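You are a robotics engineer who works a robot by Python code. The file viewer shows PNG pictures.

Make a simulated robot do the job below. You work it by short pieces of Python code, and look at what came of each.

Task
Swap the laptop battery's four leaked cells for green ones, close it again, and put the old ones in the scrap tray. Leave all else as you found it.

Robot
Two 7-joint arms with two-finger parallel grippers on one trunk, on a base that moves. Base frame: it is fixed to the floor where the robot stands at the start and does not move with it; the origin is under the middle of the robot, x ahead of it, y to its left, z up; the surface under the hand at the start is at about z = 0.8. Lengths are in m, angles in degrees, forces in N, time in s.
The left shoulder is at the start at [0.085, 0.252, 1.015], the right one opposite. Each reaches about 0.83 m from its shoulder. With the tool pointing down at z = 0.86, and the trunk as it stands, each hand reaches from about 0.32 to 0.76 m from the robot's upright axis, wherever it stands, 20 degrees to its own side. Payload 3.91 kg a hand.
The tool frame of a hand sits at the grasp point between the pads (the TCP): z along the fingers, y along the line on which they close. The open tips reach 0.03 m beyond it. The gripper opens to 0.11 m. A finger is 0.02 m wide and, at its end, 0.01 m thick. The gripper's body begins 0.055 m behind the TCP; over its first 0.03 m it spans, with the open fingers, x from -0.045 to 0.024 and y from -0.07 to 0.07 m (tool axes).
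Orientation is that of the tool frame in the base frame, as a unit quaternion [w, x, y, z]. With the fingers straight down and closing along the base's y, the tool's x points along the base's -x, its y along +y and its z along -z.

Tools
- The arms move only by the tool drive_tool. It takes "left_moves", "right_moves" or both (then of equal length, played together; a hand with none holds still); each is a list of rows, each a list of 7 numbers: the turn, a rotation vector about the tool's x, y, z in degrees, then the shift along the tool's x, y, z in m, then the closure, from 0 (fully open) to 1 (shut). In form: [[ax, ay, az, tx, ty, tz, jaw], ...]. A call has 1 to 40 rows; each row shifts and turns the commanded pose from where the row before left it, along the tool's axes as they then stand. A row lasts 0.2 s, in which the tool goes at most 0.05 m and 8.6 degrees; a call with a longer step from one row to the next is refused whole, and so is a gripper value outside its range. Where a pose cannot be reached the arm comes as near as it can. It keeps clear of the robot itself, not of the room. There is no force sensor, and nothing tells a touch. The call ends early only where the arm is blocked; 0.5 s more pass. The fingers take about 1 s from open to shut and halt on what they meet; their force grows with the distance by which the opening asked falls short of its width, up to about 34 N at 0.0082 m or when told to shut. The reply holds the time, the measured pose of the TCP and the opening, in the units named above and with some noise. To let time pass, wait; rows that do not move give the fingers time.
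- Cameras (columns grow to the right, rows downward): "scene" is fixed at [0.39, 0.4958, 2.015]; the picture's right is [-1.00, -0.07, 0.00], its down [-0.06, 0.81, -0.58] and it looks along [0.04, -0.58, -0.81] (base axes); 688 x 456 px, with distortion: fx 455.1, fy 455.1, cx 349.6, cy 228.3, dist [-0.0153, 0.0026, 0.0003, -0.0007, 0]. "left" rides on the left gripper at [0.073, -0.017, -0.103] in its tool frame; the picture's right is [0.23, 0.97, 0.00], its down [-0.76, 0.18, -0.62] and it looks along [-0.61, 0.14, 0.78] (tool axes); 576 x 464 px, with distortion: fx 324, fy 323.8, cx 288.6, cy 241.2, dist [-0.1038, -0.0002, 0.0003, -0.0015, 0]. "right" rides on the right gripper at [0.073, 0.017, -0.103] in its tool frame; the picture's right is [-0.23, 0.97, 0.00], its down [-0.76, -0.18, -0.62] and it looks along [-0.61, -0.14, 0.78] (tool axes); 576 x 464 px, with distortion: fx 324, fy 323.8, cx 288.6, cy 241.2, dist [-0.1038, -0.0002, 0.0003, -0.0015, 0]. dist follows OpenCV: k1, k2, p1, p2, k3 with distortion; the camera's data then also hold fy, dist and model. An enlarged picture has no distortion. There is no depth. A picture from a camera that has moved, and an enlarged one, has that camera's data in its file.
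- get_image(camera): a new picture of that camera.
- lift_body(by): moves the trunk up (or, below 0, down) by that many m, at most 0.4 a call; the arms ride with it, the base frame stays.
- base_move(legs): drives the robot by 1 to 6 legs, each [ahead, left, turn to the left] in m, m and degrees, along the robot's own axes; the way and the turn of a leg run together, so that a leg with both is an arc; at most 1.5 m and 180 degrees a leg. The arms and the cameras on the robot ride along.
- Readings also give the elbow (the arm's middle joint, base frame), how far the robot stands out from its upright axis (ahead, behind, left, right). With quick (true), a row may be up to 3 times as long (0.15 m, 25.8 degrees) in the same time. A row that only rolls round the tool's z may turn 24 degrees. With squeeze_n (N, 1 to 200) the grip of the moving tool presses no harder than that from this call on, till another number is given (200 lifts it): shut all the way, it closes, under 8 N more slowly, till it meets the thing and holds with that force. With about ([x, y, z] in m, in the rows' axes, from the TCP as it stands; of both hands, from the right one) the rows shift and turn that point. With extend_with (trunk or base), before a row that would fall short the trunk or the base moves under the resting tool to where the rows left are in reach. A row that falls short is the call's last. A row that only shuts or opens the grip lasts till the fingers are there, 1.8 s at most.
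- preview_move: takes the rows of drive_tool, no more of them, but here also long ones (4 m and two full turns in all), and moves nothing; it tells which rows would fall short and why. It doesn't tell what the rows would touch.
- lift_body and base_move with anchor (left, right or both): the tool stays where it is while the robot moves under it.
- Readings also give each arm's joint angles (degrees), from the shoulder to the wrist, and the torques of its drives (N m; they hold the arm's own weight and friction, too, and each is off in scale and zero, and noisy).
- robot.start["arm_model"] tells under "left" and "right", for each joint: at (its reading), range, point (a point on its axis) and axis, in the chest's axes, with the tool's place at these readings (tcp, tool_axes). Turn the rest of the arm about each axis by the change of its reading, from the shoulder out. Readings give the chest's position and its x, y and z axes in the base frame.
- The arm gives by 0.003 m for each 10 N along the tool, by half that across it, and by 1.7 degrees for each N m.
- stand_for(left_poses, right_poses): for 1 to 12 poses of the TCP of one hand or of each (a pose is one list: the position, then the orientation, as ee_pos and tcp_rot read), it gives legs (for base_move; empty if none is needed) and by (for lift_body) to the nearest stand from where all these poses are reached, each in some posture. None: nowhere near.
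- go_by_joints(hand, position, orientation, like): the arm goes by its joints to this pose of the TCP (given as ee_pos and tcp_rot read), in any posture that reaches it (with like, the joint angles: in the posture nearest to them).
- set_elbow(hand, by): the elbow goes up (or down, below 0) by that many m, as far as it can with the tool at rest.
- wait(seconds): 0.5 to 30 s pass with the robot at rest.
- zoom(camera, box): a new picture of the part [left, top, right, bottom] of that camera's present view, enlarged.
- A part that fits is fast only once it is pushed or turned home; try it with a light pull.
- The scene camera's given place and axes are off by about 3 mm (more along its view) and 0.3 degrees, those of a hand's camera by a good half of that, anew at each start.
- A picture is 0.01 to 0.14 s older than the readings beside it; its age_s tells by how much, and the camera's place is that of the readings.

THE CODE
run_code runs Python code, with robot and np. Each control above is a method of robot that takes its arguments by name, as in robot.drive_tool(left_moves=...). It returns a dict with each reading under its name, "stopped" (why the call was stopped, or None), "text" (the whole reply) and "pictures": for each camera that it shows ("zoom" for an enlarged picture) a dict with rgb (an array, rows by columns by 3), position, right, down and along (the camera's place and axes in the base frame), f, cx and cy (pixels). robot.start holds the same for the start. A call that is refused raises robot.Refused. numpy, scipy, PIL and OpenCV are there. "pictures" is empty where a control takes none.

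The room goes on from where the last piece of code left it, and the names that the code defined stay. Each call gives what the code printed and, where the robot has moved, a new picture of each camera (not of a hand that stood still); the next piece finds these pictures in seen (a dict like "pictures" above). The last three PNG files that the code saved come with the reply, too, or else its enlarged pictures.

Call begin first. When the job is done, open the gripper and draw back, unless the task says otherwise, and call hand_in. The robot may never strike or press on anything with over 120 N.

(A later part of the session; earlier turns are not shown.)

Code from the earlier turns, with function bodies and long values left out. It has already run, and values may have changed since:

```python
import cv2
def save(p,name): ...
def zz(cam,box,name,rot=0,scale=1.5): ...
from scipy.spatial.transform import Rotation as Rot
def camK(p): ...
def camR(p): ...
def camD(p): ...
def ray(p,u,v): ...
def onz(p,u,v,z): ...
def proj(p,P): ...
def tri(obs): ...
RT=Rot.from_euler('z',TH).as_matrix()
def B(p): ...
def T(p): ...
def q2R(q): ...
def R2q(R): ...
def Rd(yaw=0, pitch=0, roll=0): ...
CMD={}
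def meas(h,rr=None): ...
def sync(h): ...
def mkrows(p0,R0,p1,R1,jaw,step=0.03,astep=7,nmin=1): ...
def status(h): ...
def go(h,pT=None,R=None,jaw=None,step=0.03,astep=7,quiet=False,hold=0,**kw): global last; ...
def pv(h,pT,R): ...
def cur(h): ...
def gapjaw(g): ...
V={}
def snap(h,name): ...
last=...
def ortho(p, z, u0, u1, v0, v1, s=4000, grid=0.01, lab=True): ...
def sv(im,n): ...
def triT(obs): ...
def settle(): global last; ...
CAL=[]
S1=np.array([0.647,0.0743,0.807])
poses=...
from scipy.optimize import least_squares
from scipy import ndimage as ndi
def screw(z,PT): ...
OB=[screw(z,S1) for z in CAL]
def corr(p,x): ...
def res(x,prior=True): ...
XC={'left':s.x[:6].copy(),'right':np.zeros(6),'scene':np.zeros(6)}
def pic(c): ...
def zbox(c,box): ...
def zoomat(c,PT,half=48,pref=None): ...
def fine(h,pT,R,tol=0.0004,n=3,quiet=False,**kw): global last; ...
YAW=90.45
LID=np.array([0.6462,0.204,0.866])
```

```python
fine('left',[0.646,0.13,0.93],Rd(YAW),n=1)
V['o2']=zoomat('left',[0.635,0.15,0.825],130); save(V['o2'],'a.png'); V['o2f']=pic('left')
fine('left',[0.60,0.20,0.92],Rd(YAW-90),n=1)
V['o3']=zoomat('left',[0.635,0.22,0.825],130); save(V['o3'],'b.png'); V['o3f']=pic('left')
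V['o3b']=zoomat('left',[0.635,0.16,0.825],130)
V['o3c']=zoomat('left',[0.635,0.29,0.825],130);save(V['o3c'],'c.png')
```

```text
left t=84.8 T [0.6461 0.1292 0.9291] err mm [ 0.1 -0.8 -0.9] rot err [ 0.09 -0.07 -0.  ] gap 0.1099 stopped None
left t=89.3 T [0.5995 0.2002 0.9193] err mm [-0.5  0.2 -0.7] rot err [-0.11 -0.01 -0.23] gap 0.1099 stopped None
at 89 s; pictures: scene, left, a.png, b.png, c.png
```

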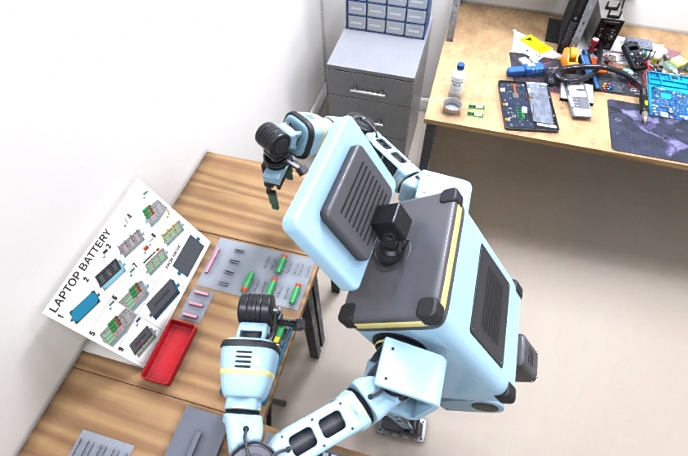

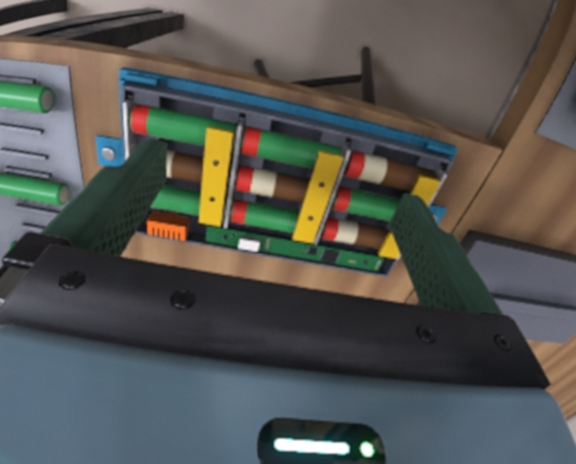

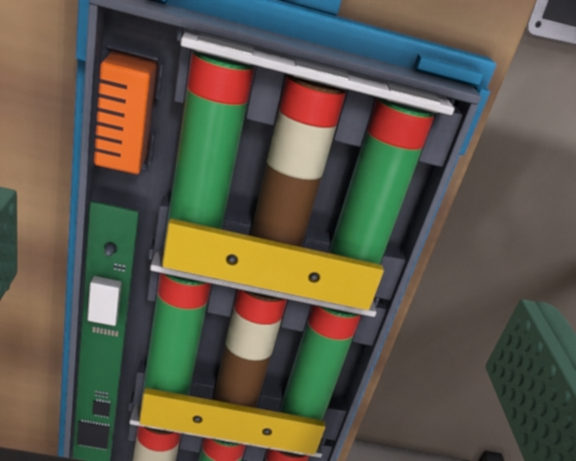

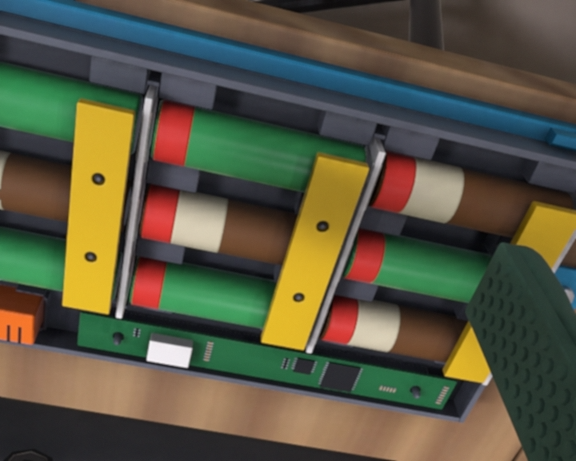

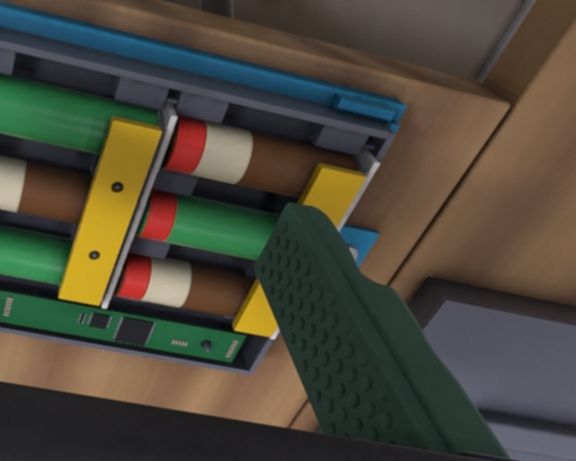

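```python
print('pinA far',triT([(V['o2'],232,260),(V['o3'],90,257),(V['o1'],293,129)]))
print('pinA near',triT([(V['o2'],314,277),(V['o3'],98,179),(V['o1'],358,147)]))
print('pinB far',triT([(V['o2'],197,419),(V['o3'],298,297),(V['o1'],258,289.5)]))
print('pinB near',triT([(V['o2'],267,432),(V['o3'],322,226),(V['o1'],313,302)]))
print('barA near-right',triT([(V['o2'],383,267),(V['o3'],78,101),(V['o1'],414,139)]))
print('barA near-left',triT([(V['o2'],373,309),(V['o3'],133,112),(V['o1'],403,180)]))
print('barA far-right',triT([(V['o2'],169,221),(V['o3'],62,305),(V['o1'],242,93)]))
print('stripAB near',triT([(V['o2'],376,313),(V['o3'],152,93),(V['o1'],405,186)]))
print('stripAB far',triT([(V['o2'],152,267),(V['o3'],119,316),(V['o1'],227,142)]))
go('left',[0.60,0.17,0.93],Rd(YAW-90,-25)); settle()
V['o4']=zoomat('left',[0.61,0.2,0.825],80); save(V['o4'],'a.png')
V['o4b']=zoomat('left',[0.61,0.165,0.825],48); save(V['o4b'],'b.png')
```

```text
pinA far (array([0.652 , 0.1582, 0.8321]), array([0.9, 0.8, 0.4]))
pinA near (array([0.6242, 0.158 , 0.8317]), array([0.9, 0.8, 0.5]))
pinB far (array([0.6515, 0.2287, 0.8317]), array([0.7, 0.7, 0.4]))
pinB near (array([0.6235, 0.2285, 0.8318]), array([0.7, 0.7, 0.2]))
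barA near-right (array([0.6025, 0.1498, 0.83  ]), array([1. , 0.9, 0.6]))
barA near-left (array([0.6012, 0.1654, 0.8314]), array([1.3, 1.2, 0.4]))
barA far-right (array([0.6744, 0.1506, 0.831 ]), array([1.3, 0.8, 0.9]))
stripAB near (array([0.5974, 0.1694, 0.8248]), array([0.5, 0.9, 0.5]))
stripAB far (array([0.6776, 0.17  , 0.827 ]), array([1. , 0.8, 0.6]))
left t=90.5 T [0.5984 0.1699 0.9305] err mm [-1.6 -0.1  0.5] rot err [ 0.2  -0.15 -0.34] gap 0.1099 stopped None
at 91 s; pictures: scene, left, a.png, b.png
```

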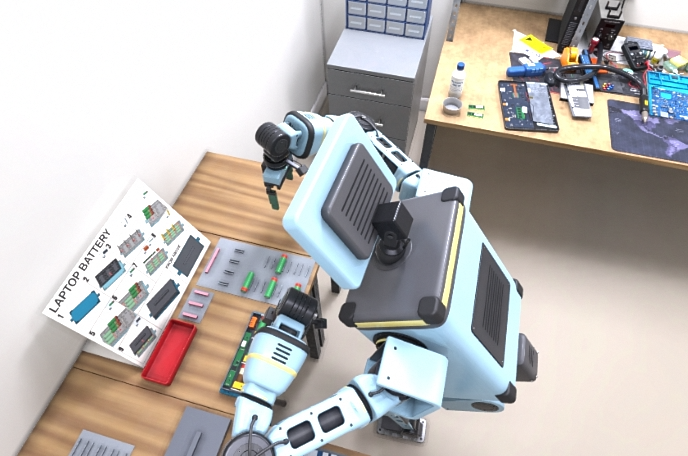

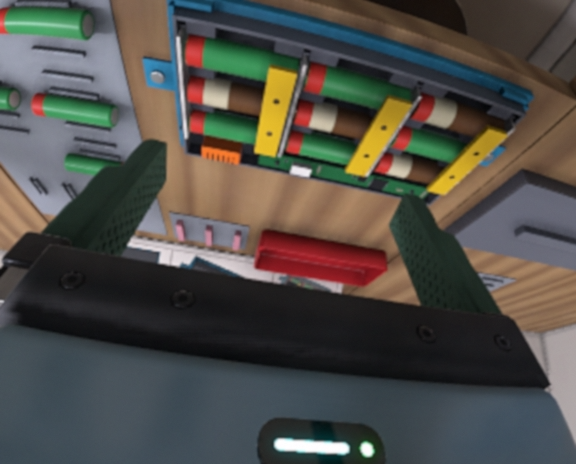

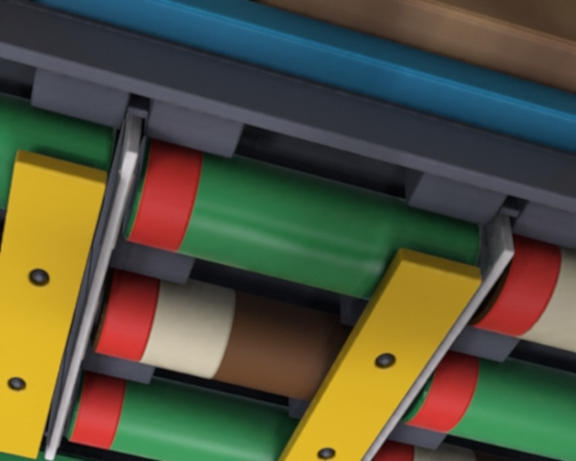

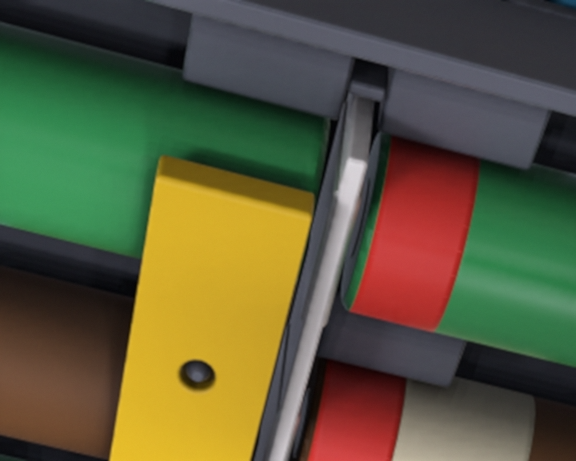

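```python
# camera in tool frame (nominal, averaged over the calibration views)
Ps=[];Rs=[]
for z in CAL:
    tp,tR=z['tcp']; Ps.append(tR.T@(z['position']-tp)); Rs.append(tR.T@camR(z))
CP=np.mean(Ps,0); CR=Rot.from_matrix(Rs).mean().as_matrix(); print(CP,np.std(Ps,0),CR)
def toolcam(p,h='left'):
    q=dict(p); q['position']=CP; q['right'],q['down'],q['along']=CR.T
    return corr(q,XC[h])
def tcp_of(p,h='left'):
    # tool pose implied by the (corrected) camera pose in picture p
    q=toolcam(p,h); R=camR(p)@camR(q).T; return np.array(p['position'])-R@q['position'],R
def ontool(p,u,v,zt): return onz(toolcam(p),u,v,zt)
g=V['lidgripz']
for uv in [(317,98),(373,112),(283,230),(337,242)]: print(ontool(g,*uv,0.0201))
go('left',[0.66,0.12,0.96],Rd(YAW),quiet=True)
fine('left',[0.86,0.08,0.93],Rd(YAW),n=1)
V['r1']=zoomat('left',[0.88,0.10,0.805],100); save(V['r1'],'a.png')
fine('left',[0.82,0.13,0.90],Rd(YAW),n=1)
V['r2']=zoomat('left',[0.88,0.10,0.805],130); save(V['r2'],'b.png')
```

```text
[ 0.0725 -0.0173 -0.1034] [0.001  0.0009 0.0009] [[ 0.2274 -0.7615 -0.6069]
 [ 0.9738  0.1778  0.1417]
 [ 0.     -0.6233  0.782 ]]
[ 0.0622 -0.0069  0.0201]
[0.0625 0.0057 0.0201]
[ 0.0334 -0.0076  0.0201]
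[0.0336 0.0064 0.0201]
left t=97.9 T [0.86   0.0805 0.9303] err mm [0.  0.5 0.3] rot err [-0.02  0.16 -0.  ] gap 0.1099 stopped None
left t=100.4 T [0.8205 0.1304 0.9007] err mm [0.5 0.4 0.7] rot err [-0.07 -0.09 -0.07] gap 0.1099 stopped None
at 100 s; pictures: scene, left, a.png, b.png
```

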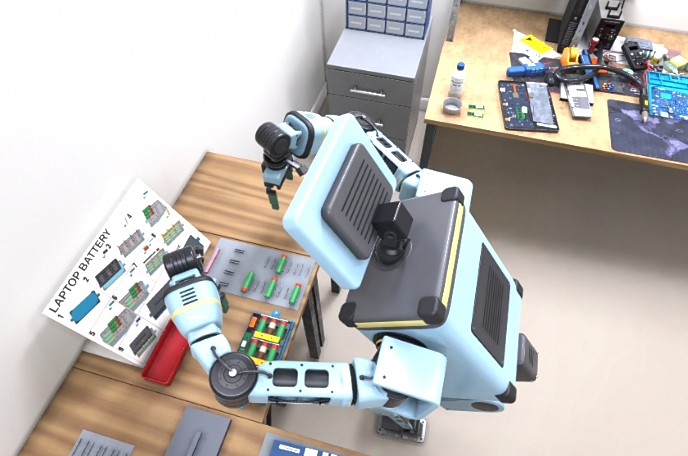

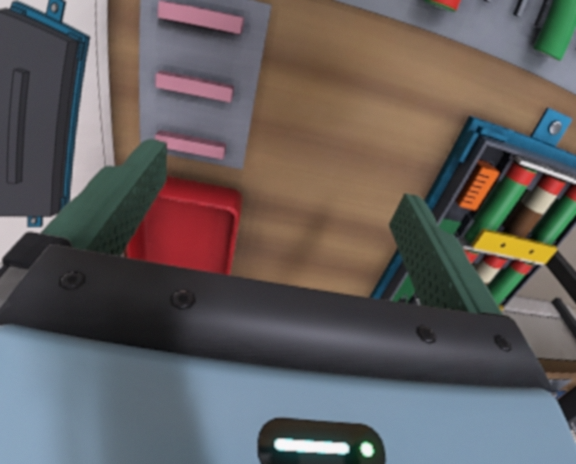

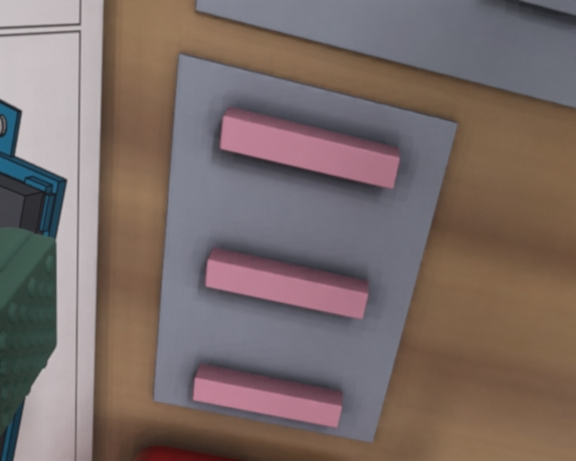

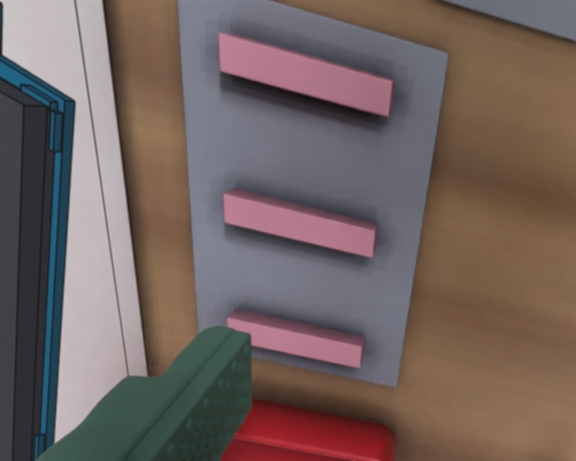

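```python
print(np.round((np.array(Ps)-CP)*1000,2))
print(np.round([np.degrees(Rot.from_matrix(CR.T@R).as_rotvec()) for R in Rs],2))
def fit(mk):
    cams=[mk(i) for i in range(len(CAL))]
    def res(x,prior=True):
        out=[]
        for z,o in zip(cams,OB):
            q=corr(z,x); P=B(x[6:9]); d=np.linalg.norm(P-q['position'])
            out+=list((proj(q,P)[0]-o[:2])/z['f']*d*1000)
        if prior: out+=list(x[:3]/0.002*0.4)+list(x[3:6]/np.radians(0.2)*0.4)
        return np.array(out)
    s=least_squares(res,np.r_[np.zeros(6),S1],x_scale=0.001)
    print(s.x[:3]*1000,np.degrees(s.x[3:6]),s.x[6:],'rms',np.sqrt(np.mean(res(s.x,False)**2))); return s.x
def withpose(z,tp,tR):
    q=dict(z); q['position']=tp+tR@CP; q['right'],q['down'],q['along']=(tR@CR).T; return q
fit(lambda i:CAL[i])
fit(lambda i:withpose(CAL[i],*CAL[i]['tcp']))
fit(lambda i:withpose(CAL[i],B(poses[i][0]),poses[i][1]))
fit(lambda i:withpose(CAL[i],B(poses[i][0]),CAL[i]['tcp'][1]))
def mix(i,w):
    z=CAL[i]; tR=camR(z)@CR.T; tpc=z['position']-tR@CP
    return withpose(z,w[0]*tpc+w[1]*z['tcp'][0]+w[2]*B(poses[i][0]),tR)
for w in [(.5,.5,0),(.5,0,.5),(0,.5,.5),(.34,.33,.33)]: fit(lambda i:mix(i,w))
```

```text
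[[ 0.24  1.    1.35]
 [-0.12  0.17 -1.06]
 [-1.61  0.08 -1.25]
 [ 1.88  0.39 -0.13]
 [ 0.19 -0.98 -0.99]
 [ 0.78  1.83 -1.19]
 [ 0.12 -0.38  1.46]
 [ 0.71 -0.63  0.5 ]
 [-1.89 -0.86 -0.06]
 [ 0.62 -1.1  -0.15]
 [-0.19 -0.47  0.69]
 [-0.73  0.95  0.83]]
[[-0.12 -0.05  0.07]
 [-0.07 -0.04  0.06]
 [-0.02  0.03  0.12]
 [ 0.08 -0.13  0.06]
 [ 0.07  0.11  0.06]
 [-0.01 -0.05  0.01]
 [-0.02  0.02 -0.07]
 [-0.02  0.04 -0.1 ]
 [ 0.1   0.09  0.01]
 [-0.05  0.01 -0.02]
 [-0.02 -0.   -0.18]
 [ 0.09 -0.04 -0.03]]
[ 1.1415  0.3943 -0.5991] [-0.0059 -0.0132 -0.3659] [0.6473 0.0751 0.805 ] rms 0.46287239477822856
[1.0431 0.8112 0.5191] [ 0.05   -0.0855 -0.0468] [0.6474 0.0757 0.8054] rms 0.6125754811875105
[ 1.0756  2.0599 -1.0523] [ 0.1861  0.0698 -0.5341] [0.6464 0.0761 0.8052] rms 0.5520004645532866
[ 1.1701  2.0754 -1.0773] [ 0.1986  0.0341 -0.5835] [0.646  0.0759 0.8056] rms 0.6542961181078792
[1.1365 0.453  0.3452] [ 0.04   -0.0385 -0.2579] [0.6473 0.0754 0.8049] rms 0.3329280627322021
[ 1.1949  1.0819 -0.4497] [ 0.1156  0.0225 -0.5253] [0.6466 0.0755 0.805 ] rms 0.43510187251875315
[1.1984 1.1343 0.4943] [ 0.1603 -0.0047 -0.4182] [0.6466 0.0758 0.8049] rms 0.42045855763735285
[1.1763 0.8854 0.1239] [ 0.1042 -0.0071 -0.4   ] [0.6469 0.0756 0.805 ] rms 0.31082790019266476
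at 100 s; pictures: none, as the robot has not moved
```

```python
XOLD=XC['left'].copy()
XC['left']=np.r_[np.array([1.17,0.8,0.2])/1000,np.radians([0.09,-0.01,-0.36])]
g=V['lidgripz']
for uv in [(317,98),(373,112),(283,230),(337,242)]: print(ontool(g,*uv,0.0201))
TC=toolcam({'rgb':None}); TCp=TC['position']; TCR=camR(TC)
def setpose(p,tp,tR):
    q=dict(p); q['position']=tp+tR@TCp; q['right'],q['down'],q['along']=(tR@TCR).T; q['tcp']=(tp,tR); return q
def fuse(raw):
    tR=camR(raw)@CR.T; tR=Rot.from_matrix(tR).as_matrix(); tpc=np.array(raw['position'])-tR@CP
    mp,mR=meas('left')
    R=Rot.from_matrix([tR,mR]).mean().as_matrix()
    return setpose(raw,(tpc+mp)/2,R)
def pic(c):
    raw=robot.get_image(camera=c)['pictures'][c]
    return fuse(raw) if c=='left' else corr(raw,XC[c])
def zbox(c,box):
    raw=robot.zoom(camera=c,box=[int(b) for b in box])['pictures']['zoom']
    return fuse(raw) if c=='left' else corr(raw,XC[c])
def refit(p):  # old-corrected picture -> fused
    R2=camR(p)@Rot.from_rotvec(-XOLD[3:6]).as_matrix(); pos=p['position']-R2@XOLD[:3]
    tR=Rot.from_matrix(R2@CR.T).as_matrix(); tpc=pos-tR@CP; mp,mR=p['tcp']
    return setpose(p,(tpc+mp)/2,Rot.from_matrix([tR,mR]).mean().as_matrix())
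W={k:refit(V[k]) for k in ['o1','o2','o2f','o3','o3b','o3c','o3f','o4','o4b','r1','r2','h1','h2','lidgrip','lidgripz','lidup','lidrest']}
print('pinA far',triT([(W['o2'],232,260),(W['o3'],90,257),(W['o1'],293,129),(W['o4'],16,384)]))
print('pinA near',triT([(W['o2'],314,277),(W['o3'],98,179),(W['o1'],358,147),(W['o4'],38,277)]))
print('pinB far',triT([(W['o2'],197,419),(W['o3'],298,297),(W['o1'],258,289.5),(W['o4'],326,453)]))
print('pinB near',triT([(W['o2'],267,432),(W['o3'],322,226),(W['o1'],313,302),(W['o4'],385,360)]))
print('barA near-right',triT([(W['o2'],383,267),(W['o3'],78,104),(W['o1'],414,139),(W['o4'],17,160)]))
print('white',triT([(W['o2'],93,283),(W['o3'],148,340),(W['o1'],177,160)]))
print('boardpin',triT([(W['o2'],110,248),(W['o3'],118,339),(W['o1'],193,129)]))
print('case corner',triT([(W['o1'],146,397),(W['o3'],462,418),(W['o3c'],250,370)]))
print('pink1',triT([(W['r1'],221,147),(W['r2'],220,70)]),triT([(W['r1'],395,186),(W['r2'],389,116)]),triT([(W['r1'],223,119),(W['r2'],220,35)]))
print('pink2',triT([(W['r1'],206,285),(W['r2'],224,222)]),triT([(W['r1'],363,318),(W['r2'],373,256)]))
print('pink3',triT([(W['r1'],194,398),(W['r2'],228,339)]),triT([(W['r1'],338,426),(W['r2'],360,367)]))
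sv(ortho(W['o1'],0.831,0.58,0.71,0.13,0.32,6000,0.01),'a.png')
sv(ortho(W['r2'],0.809,0.83,0.94,0.03,0.18,6000,0.01),'b.png')
```

```text
[ 0.0617 -0.0066  0.0201]
[0.062  0.0059 0.0201]
[ 0.033  -0.0073  0.0201]
[0.0332 0.0067 0.0201]
pinA far (array([0.6521, 0.1589, 0.8324]), array([0.7, 0.5, 0.7, 0.2]))
pinA near (array([0.6243, 0.1586, 0.8321]), array([0.8, 0.5, 0.8, 0.2]))
pinB far (array([0.6515, 0.2292, 0.8318]), array([0.5, 0.3, 0.8, 0.2]))
pinB near (array([0.6235, 0.229 , 0.832 ]), array([0.5, 0.4, 0.6, 0.2]))
barA near-right (array([0.603 , 0.1506, 0.831 ]), array([1.2, 1. , 1. , 0.2]))
white (array([0.6972, 0.1847, 0.8174]), array([2. , 3.3, 1.3]))
boardpin (array([0.6931, 0.1709, 0.8207]), array([0.9, 0.8, 0.8]))
case corner (array([0.7004, 0.3142, 0.8217]), array([0.6, 0.1, 0.5]))
pink1 (array([0.9022, 0.0795, 0.8114]), array([0.3, 0.3])) (array([0.8584, 0.079 , 0.8096]), array([0.4, 0.4])) (array([0.9022, 0.0724, 0.8118]), array([0.1, 0.1]))
pink2 (array([0.9018, 0.1163, 0.8118]), array([0.4, 0.4])) (array([0.8581, 0.1158, 0.8107]), array([0.1, 0.1]))
pink3 (array([0.9013, 0.1528, 0.8117]), array([0.5, 0.5])) (array([0.8577, 0.1529, 0.8104]), array([0.3, 0.3]))
at 100 s; pictures: a.png, b.png
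```

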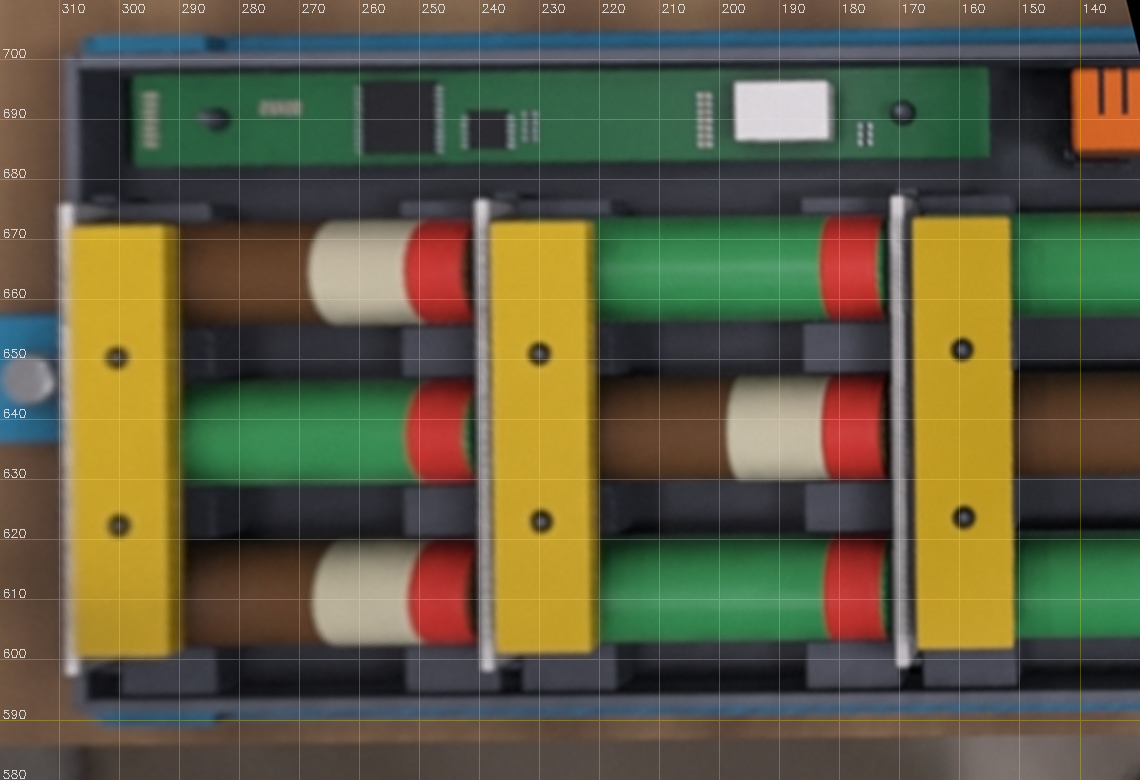

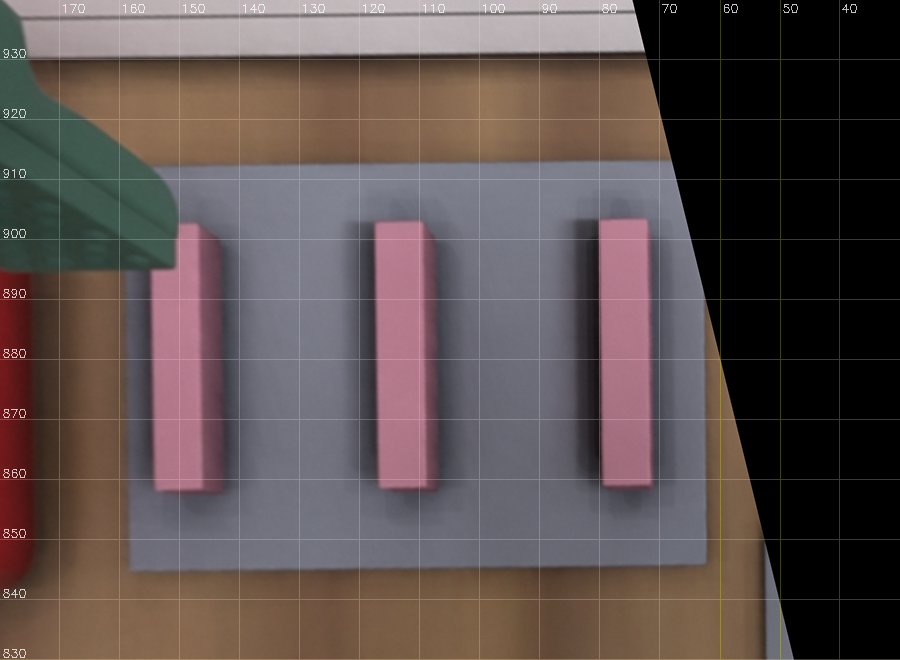

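```python
def est():
    p=pic('left'); return p['tcp']
def fine(h,pT,R,n=2,quiet=False,gain=(0.9,0.5,0.35,0.3),**kw):
    # go, then blend the estimate of the true pose into the tracked command
    go(h,pT,R,quiet=True,**kw)
    for i in range(n):
        settle(); p,Rm=est() if h=='left' else meas(h); pc,Rc=CMD[h]; g=gain[i]
        CMD[h]=(pc+g*(p-pc),Rot.from_rotvec(g*Rot.from_matrix(Rm@Rc.T).as_rotvec()).as_matrix()@Rc)
        go(h,pT,R,quiet=True)
    settle()
    if not quiet: st2(h)
def st2(h='left'):
    p,R=est() if h=='left' else meas(h); pc,Rc=CMD[h]
    e=np.degrees(RT.T@Rot.from_matrix(R@Rc.T).as_rotvec())
    print('t=%.1f'%last['time'],'T',T(p),'err',np.round(T(p-pc)*1000,1),'rot',np.round(e,2),'gap',last[h+'_finger_gap'],'tq',last[h+'_joint torques'])
R90=Rd(YAW)
go('left',[0.70,0.155,0.91],R90,quiet=True)
fine('left',[0.638,0.1565,0.872],R90,jaw=gapjaw(0.084))
V['bA0']=zbox('left',[120,20,460,290]); save(V['bA0'],'a.png')
sv(ortho(V['bA0'],0.831,0.585,0.70,0.11,0.22,7000,0.01),'b.png')
```

```text
t=105.4 T [0.6377 0.1553 0.8721] err [-0.3 -1.2  0.1] rot [-0.03  0.06 -0.  ] gap 0.0845 tq [22.64, 0.06, 9.94, -0.19, -0.06, 0.01, 0.04]
at 105 s; pictures: scene, left, a.png, b.png
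```

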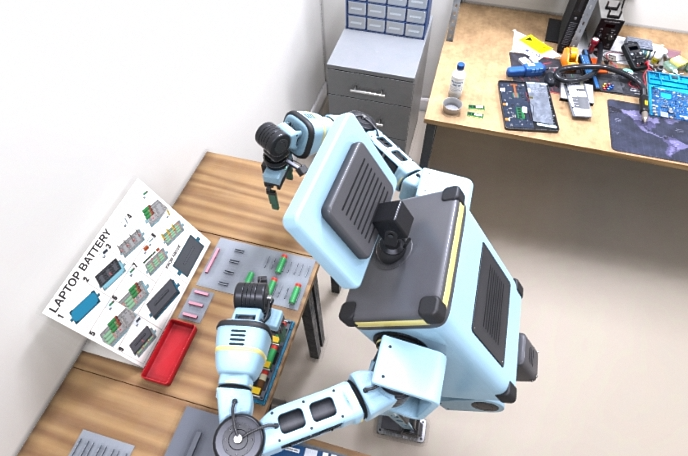

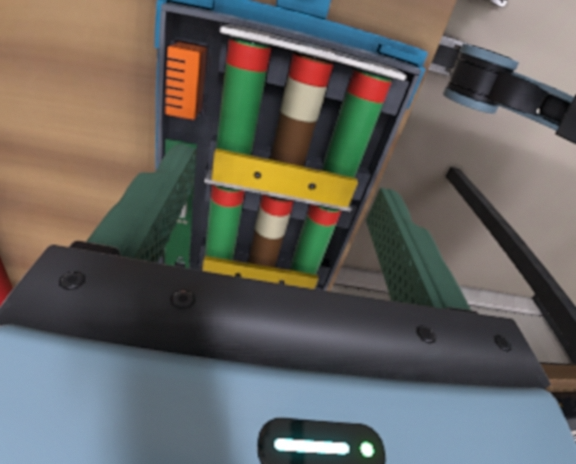

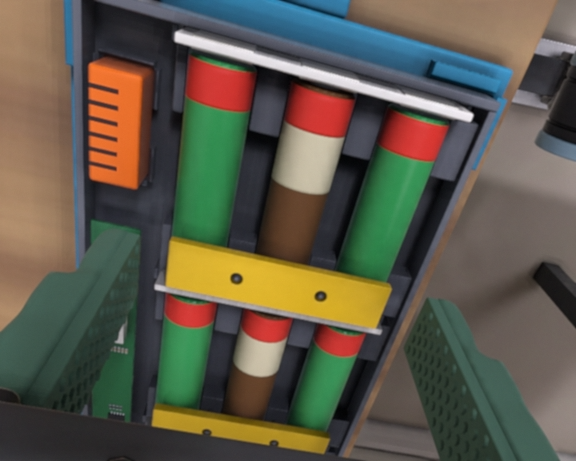

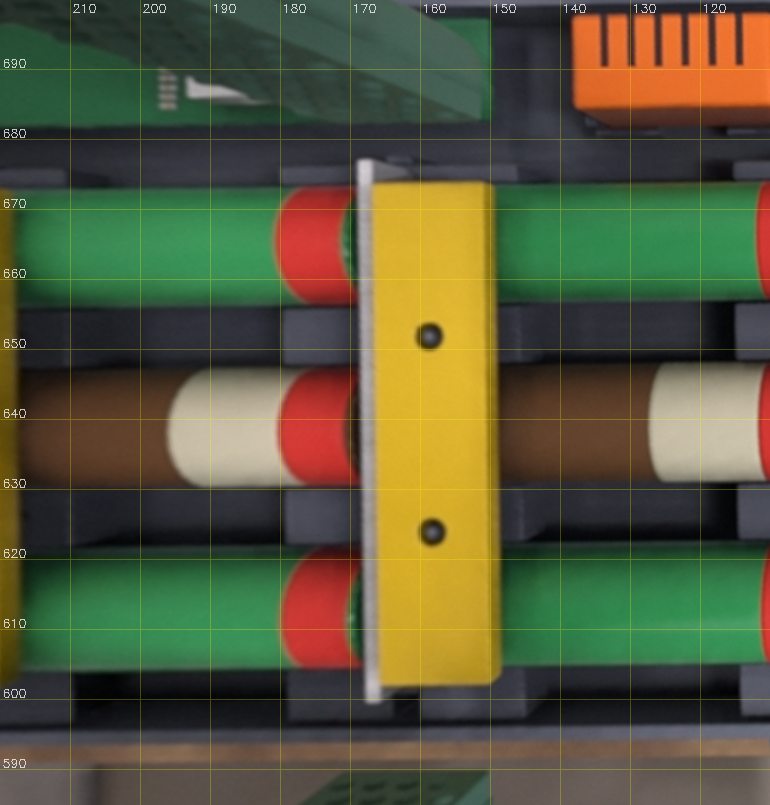

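```python
def orthoTool(p,zt,x0,x1,y0,y1,s=10000):
    # rows: x from x1 (top) to x0 ; cols: y from y0 to y1 (like the hand camera)
    q=setpose(p,np.zeros(3),np.eye(3))
    Wd=int(round((y1-y0)*s));H=int(round((x1-x0)*s))
    yy,xx=np.meshgrid(y0+(np.arange(Wd)+.5)/s,x1-(np.arange(H)+.5)/s)
    P=np.stack([xx,yy,np.full_like(xx,zt)],-1).reshape(-1,3)
    c=(P-q['position'])@camR(q)
    x=c[:,0]/c[:,2];y=c[:,1]/c[:,2];k=camD(p);r2=x*x+y*y
    f=1+k[0]*r2+k[1]*r2*r2
    xd=x*f+2*k[2]*x*y+k[3]*(r2+2*x*x);yd=y*f+k[2]*(r2+2*y*y)+2*k[3]*x*y
    K=camK(p);mx=(K[0,0]*xd+K[0,2]);my=(K[1,1]*yd+K[1,2])
    return cv2.remap(p['rgb'],mx.reshape(H,Wd).astype(np.float32),my.reshape(H,Wd).astype(np.float32),cv2.INTER_CUBIC)
def gridTool(im,x0,x1,y0,y1,s=10000,g=0.005):
    im=im.copy();ov=im.copy();H,Wd=im.shape[:2]
    for x in np.arange(np.ceil(x0/g)*g,x1,g):
        r_=int(round((x1-x)*s-.5));cv2.line(ov,(0,r_),(Wd,r_),(0,255,255) if abs(x)<1e-6 else (255,255,255),1);cv2.putText(im,'%.0f'%(x*1000),(2,r_-2),0,0.4,(255,255,255),1)
    for y in np.arange(np.ceil(y0/g)*g,y1,g):
        c_=int(round((y-y0)*s-.5));cv2.line(ov,(c_,0),(c_,H),(0,255,255) if abs(y)<1e-6 else (255,255,255),1);cv2.putText(im,'%.0f'%(y*1000),(c_+2,12),0,0.4,(255,255,255),1)
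    return cv2.addWeighted(im,0.7,ov,0.3,0)
def yellow(im):
    f=im.astype(float); return (f[...,0]>100)&(f[...,1]>0.62*f[...,0])&(f[...,2]<0.45*f[...,0])&(f[...,1]<0.98*f[...,0])
def barholes(p,zt,xr=(-0.02,0.025)):
    s=10000; im=orthoTool(p,zt,xr[0],xr[1],-0.045,0.045,s); m=yellow(cv2.GaussianBlur(im,(0,0),1.5))
    lab,n=ndi.label(m); sz=ndi.sum(m,lab,range(1,n+1)); mm=lab==(np.argmax(sz)+1)
    h=ndi.binary_fill_holes(mm)&~mm; lab,n=ndi.label(h); out=[]
    for i in range(1,n+1):
        a=(lab==i).sum()
        if a>400:
            r_,c_=ndi.center_of_mass(lab==i); out.append([xr[1]-(r_+.5)/s,-0.045+(c_+.5)/s,2*np.sqrt(a/np.pi)/s])
    out=np.array(sorted(out,key=lambda o:o[1]))
    return out
def barinfo(p,zt,**k):
    h=barholes(p,zt,**k); c=h[:,:2].mean(0); d=h[1,:2]-h[0,:2]
    print('bar: centre mm',np.round(c*1000,2),'pitch',round(np.linalg.norm(d)*1000,2),'ang',round(np.degrees(np.arctan2(-d[0],d[1])),2),'dia',np.round(h[:,2]*1000,1)); return c,d
BOX=[120,20,460,290]
barinfo(V['bA0'],0.872-0.831)
go('left',[0.638,0.1565,0.862],step=0.004,quiet=True); settle(); st2()
go('left',[0.638,0.1565,0.8555],step=0.002,quiet=True); settle(); st2()
V['bA1']=zbox('left',BOX); barinfo(V['bA1'],0.8555-0.831); save(V['bA1'],'a.png')
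```

```text
bar: centre mm [-3.01 -0.33] pitch 27.95 ang -0.44 dia [3.4 3.4]
t=106.9 T [0.6371 0.1561 0.8625] err [-0.9 -0.4  0.5] rot [ 0.    0.04 -0.02] gap 0.0845 tq [22.6, 0.47, 10.57, -0.7, -0.07, -0.02, 0.05]
t=108.5 T [0.6381 0.1567 0.8567] err [0.1 0.2 1.2] rot [ 0.    0.02 -0.04] gap 0.0845 tq [22.0, -0.44, 10.37, -0.73, -0.07, -0.05, 0.02]
bar: centre mm [-2.85  0.04] pitch 27.83 ang -0.41 dia [3.5 3.5]
at 109 s; pictures: scene, left, a.png
```

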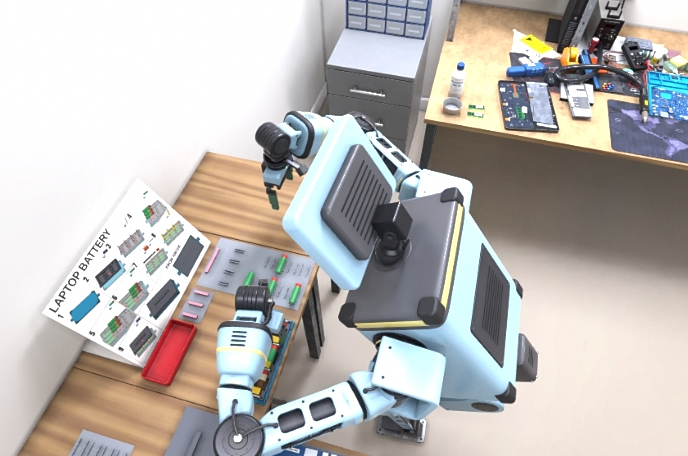

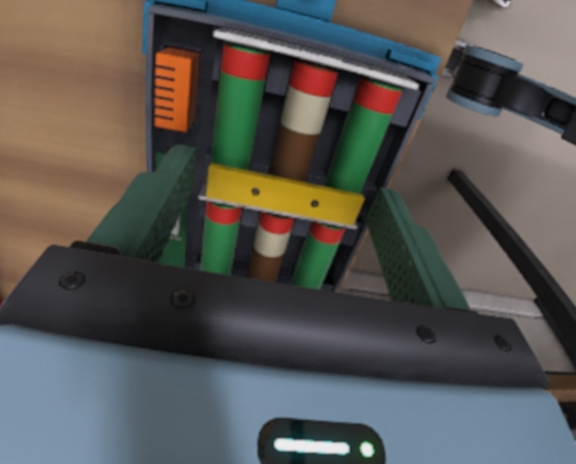

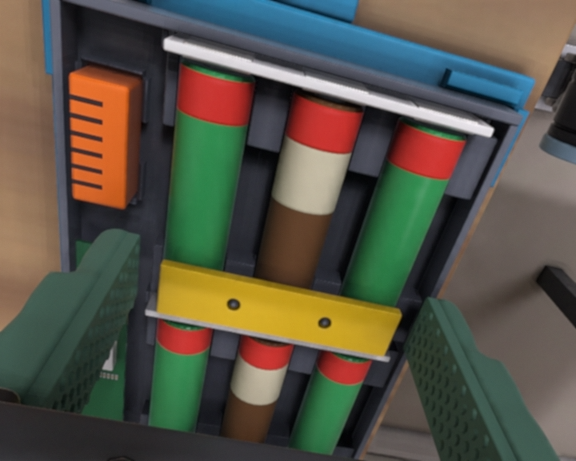

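```python
go('left',jaw=gapjaw(0.05),squeeze_n=15,quiet=True); settle(); st2()
V['bA2']=zbox('left',BOX); barinfo(V['bA2'],0.0248); A_GRIP=V['bA2']['tcp']; A_CMD=cur('left').copy()
go('left',cur('left')+[0,0,0.003],step=0.001,quiet=True); settle(); st2()
V['bA3']=zbox('left',BOX); barinfo(V['bA3'],0.0248)
go('left',cur('left')+[0,0,0.005],step=0.001,quiet=True); settle(); st2()
V['bA4']=zbox('left',BOX); barinfo(V['bA4'],0.0248)
sv(np.hstack([V['bA2']['rgb'],V['bA4']['rgb']]),'a.png')
```

```text
t=110.2 T [0.6381 0.1567 0.8567] err [0.1 0.2 1.2] rot [ 0.    0.02 -0.04] gap 0.0719 tq [22.88, -0.05, 10.24, -0.43, -0.14, 0.03, 0.01]
bar: centre mm [-3.04  0.15] pitch 27.89 ang -0.42 dia [3.5 3.6]
t=111.7 T [0.6376 0.156  0.8592] err [-0.4 -0.5  0.7] rot [-0.04  0.09 -0.05] gap 0.0719 tq [22.0, -0.11, 9.98, -0.68, -0.12, 0.1, 0.06]
bar: centre mm [-2.98  0.19] pitch 27.89 ang -0.43 dia [3.5 3.5]
t=113.5 T [0.638  0.1569 0.863 ] err [ 0.   0.4 -0.5] rot [ 0.01  0.02 -0.03] gap 0.0719 tq [22.14, -0.71, 9.5, -0.59, -0.02, 0.0, 0.06]
bar: centre mm [-2.98  0.18] pitch 27.89 ang -0.43 dia [3.5 3.6]
at 114 s; pictures: scene, left, a.png
```

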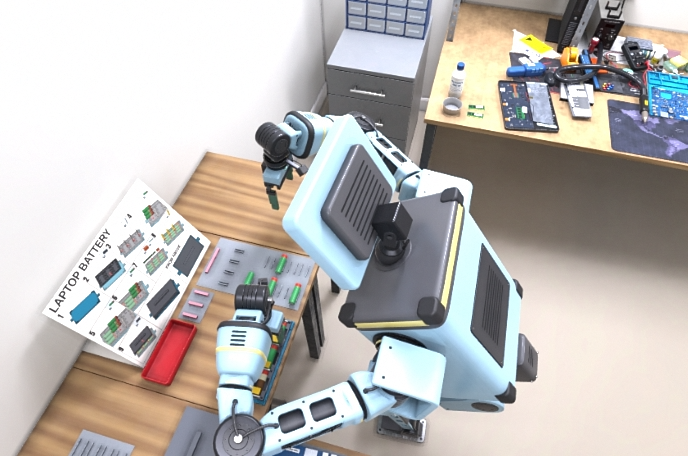

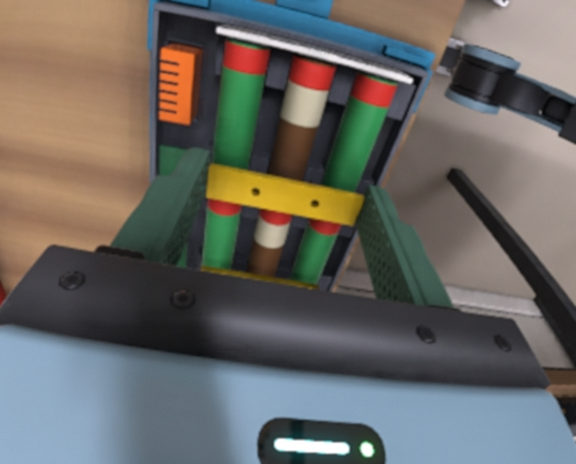

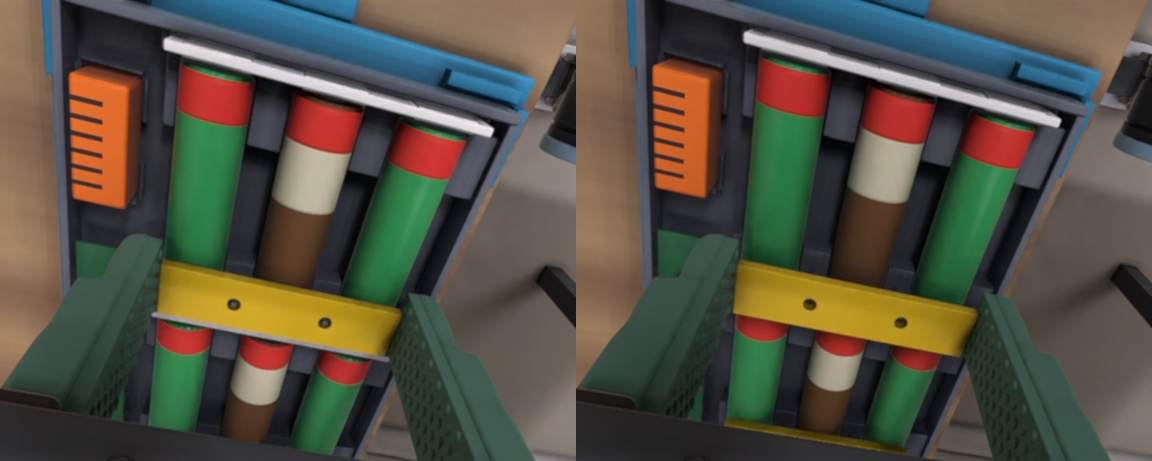

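```python
go('left',cur('left')+[0,0,0.012],step=0.004,quiet=True); settle(); V['bA5']=zbox('left',BOX); save(V['bA5'],'a.png')
go('left',cur('left')+[0,0,0.02],step=0.01,quiet=True)
REST=[np.array([0.8803,0.0755]),np.array([0.880,0.1122]),np.array([0.8797,0.149])]
go('left',[0.86,0.0725,0.89],quiet=True,step=0.025)
fine('left',[0.8803,0.0725,0.86],R90)
p=zbox('left',BOX); barinfo(p,0.0248); save(p,'b.png')
sv(gridTool(orthoTool(p,0.86-0.811,-0.03,0.03,-0.045,0.045),-0.03,0.03,-0.045,0.045),'c.png')
```

```text
t=121.8 T [0.8801 0.0722 0.8608] err [-0.2 -0.3  0.8] rot [ 0.03  0.27 -0.03] gap 0.0719 tq [33.31, 0.21, 6.58, -0.19, -0.09, -0.06, 0.06]
bar: centre mm [-2.93  0.27] pitch 27.83 ang -0.07 dia [3.3 3.5]
at 122 s; pictures: scene, left, a.png, b.png, c.png
```

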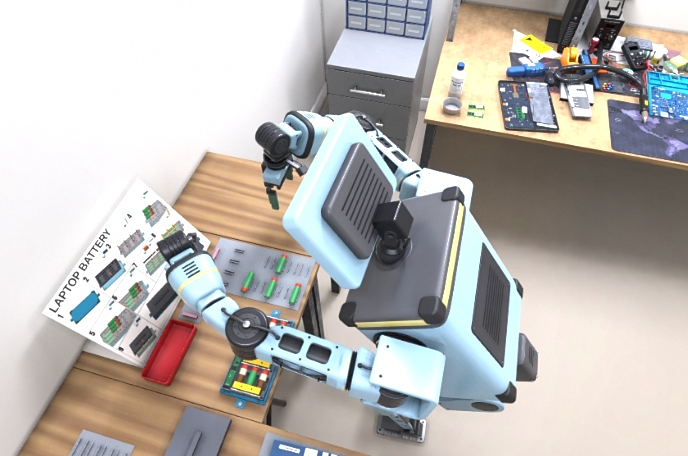

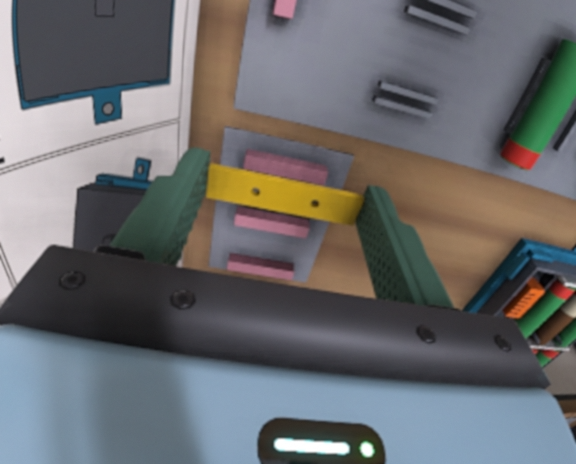

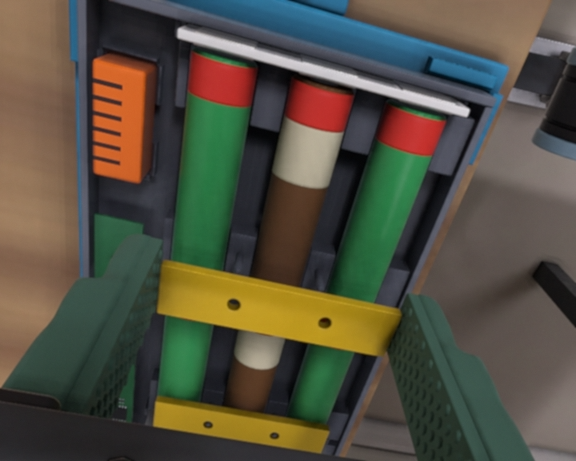

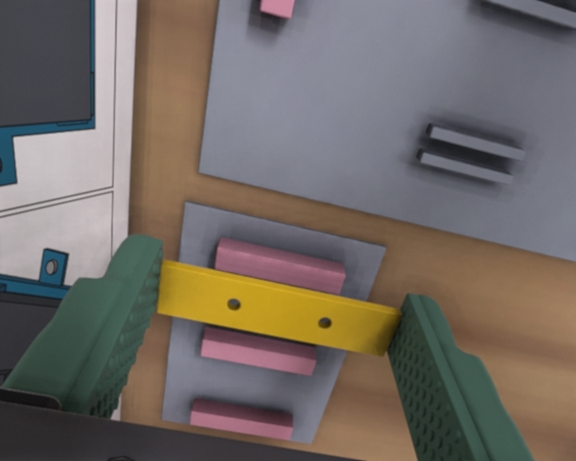

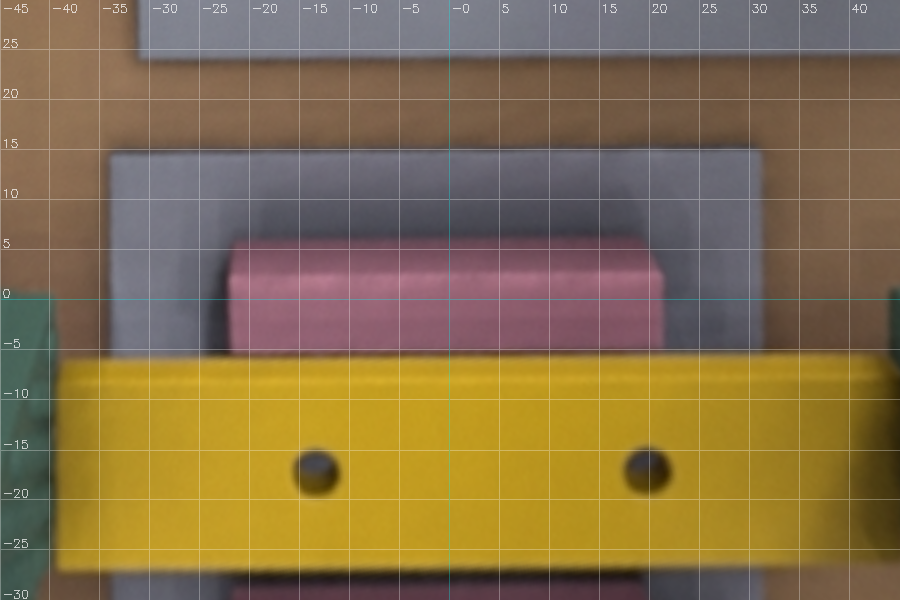

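```python
AM=robot.start['arm_model']['left']
def jac(rr=None):
    rr=rr or last
    dq=np.radians(np.array(rr['left_joint angles'])-np.array(AM['at']))
    Rc=np.eye(3);tc=np.zeros(3);pts=[];axs=[]
    for i in range(7):
        a=np.array(AM['axis'][i]);p=np.array(AM['point'][i])
        pts.append(Rc@p+tc);axs.append(Rc@a)
        Ri=Rot.from_rotvec(a/np.linalg.norm(a)*dq[i]).as_matrix()
        tc=Rc@(p-Ri@p)+tc;Rc=Rc@Ri
    tcp=Rc@np.array(AM['tcp'])+tc
    Ch=np.array(rr['chest axes']).T
    return np.array([RT.T@Ch@np.cross(a,tcp-p) for a,p in zip(axs,pts)])  # 7x3
def tq(n=2):
    global last
    o=[]
    for i in range(n):
        last=robot.wait(seconds=0.5); o.append(last['left_joint torques'])
    return np.mean(o,0)
def force(t,t0):
    w=np.array([1,1,1,1,3,3,3.]); J=jac()
    return -np.linalg.lstsq(J*w[:,None],(t-t0)*w,rcond=None)[0]   # force on the hand (table frame)
def lower(zs,fmax=3.0,t0=None,cb=None):
    c=cur('left')
    if t0 is None: t0=tq()
    for z in zs:
        go('left',[c[0],c[1],z],quiet=True,step=0.002); F=force(tq(),t0); p=T(est()[0])
        print('z %.4f'%z,'est',p,'F',np.round(F,1),end=' ' if cb else '\n')
        if cb: cb()
        if F[2]>fmax: return True
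    return False
go('left',[0.8803,0.0728,0.845],step=0.004,quiet=True)
lower(np.arange(0.843,0.834,-0.001),3.0,cb=lambda:barinfo(zbox('left',BOX),0.0248))
save(zbox('left',BOX),'a.png')
```

```text
z 0.8430 est [0.8805 0.0729 0.8428] F [-0.2 -0.1  0.4] bar: centre mm [-2.97  0.24] pitch 27.84 ang -0.22 dia [3.4 3.7]
z 0.8420 est [0.8803 0.0729 0.8421] F [-0.2 -0.   0.8] bar: centre mm [-2.93  0.27] pitch 27.8 ang -0.16 dia [3.2 3.6]
z 0.8410 est [0.8803 0.0729 0.8421] F [-0.1  0.3  1. ] bar: centre mm [-2.93  0.28] pitch 27.78 ang -0.15 dia [3.2 3.6]
z 0.8400 est [0.8788 0.0726 0.8408] F [-0.5  0.3  0.5] bar: centre mm [-2.96  0.27] pitch 27.81 ang -0.16 dia [3.3 3.6]
z 0.8390 est [0.8808 0.0728 0.8393] F [-0.2  0.2  0.6] bar: centre mm [-2.99  0.24] pitch 27.86 ang -0.25 dia [3.4 3.7]
z 0.8380 est [0.8798 0.0719 0.8386] F [-0.1  0.5  4.8] bar: centre mm [-2.97  0.27] pitch 27.82 ang -0.2 dia [3.3 3.6]
at 133 s; pictures: scene, left, a.png
```

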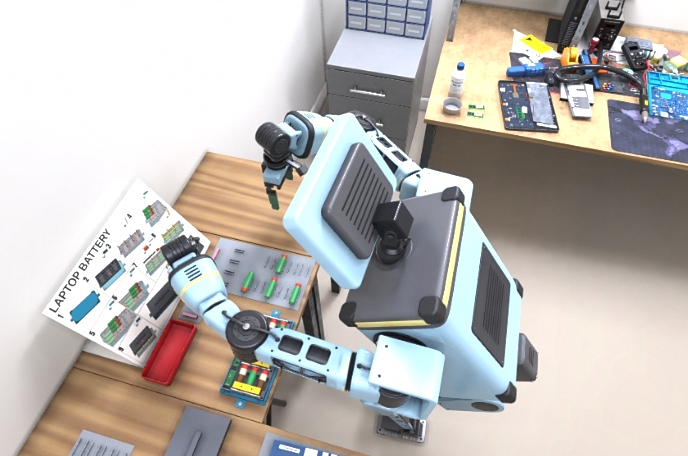

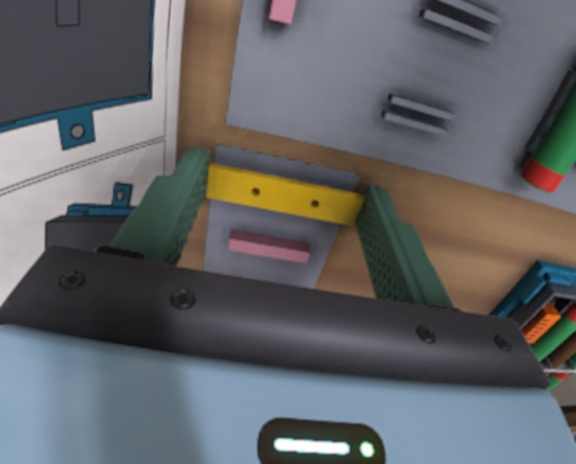

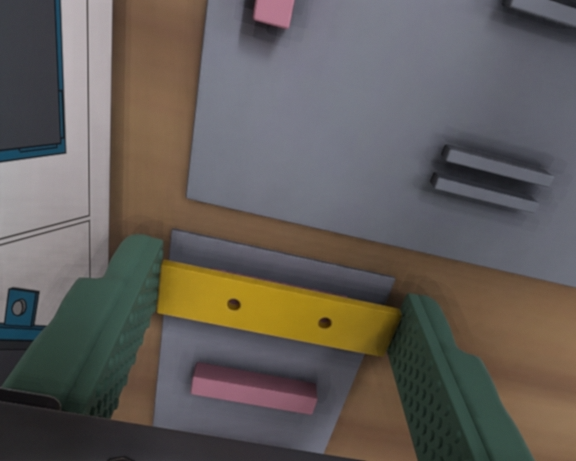

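```python
go('left',cur('left')+[0,0,0.0008],quiet=True); settle()
RESTPOSE={0:cur('left').copy()}
go('left',jaw=gapjaw(0.079),quiet=True); settle(); p=zbox('left',BOX); barinfo(p,0.0248); print(last['left_finger_gap'])
go('left',cur('left')+[0,0,0.02],step=0.005,quiet=True); settle(); p=zbox('left',BOX); barinfo(p,0.0448); save(p,'a.png')
go('left',[0.85,0.09,0.89],quiet=True)
go('left',[0.6375,0.2265,0.885],quiet=True)
fine('left',[0.6375,0.2265,0.870],R90,jaw=gapjaw(0.084))
V['bB0']=zbox('left',BOX); barinfo(V['bB0'],0.870-0.831); save(V['bB0'],'b.png')
```

```text
bar: centre mm [-2.94  0.25] pitch 27.8 ang -0.24 dia [3.3 3.6]
0.0785
bar: centre mm [-3.25  0.75] pitch 27.8 ang -0.36 dia [3.5 3.7]
t=144.1 T [0.638  0.2268 0.8695] err [ 0.5  0.3 -0.5] rot [-0.03  0.04 -0.03] gap 0.0835 tq [20.31, -0.76, 9.77, -0.35, -0.15, -0.02, 0.1]
bar: centre mm [-3.49  1.05] pitch 28.1 ang -0.34 dia [3.6 3.7]
at 144 s; pictures: scene, left, a.png, b.png
```

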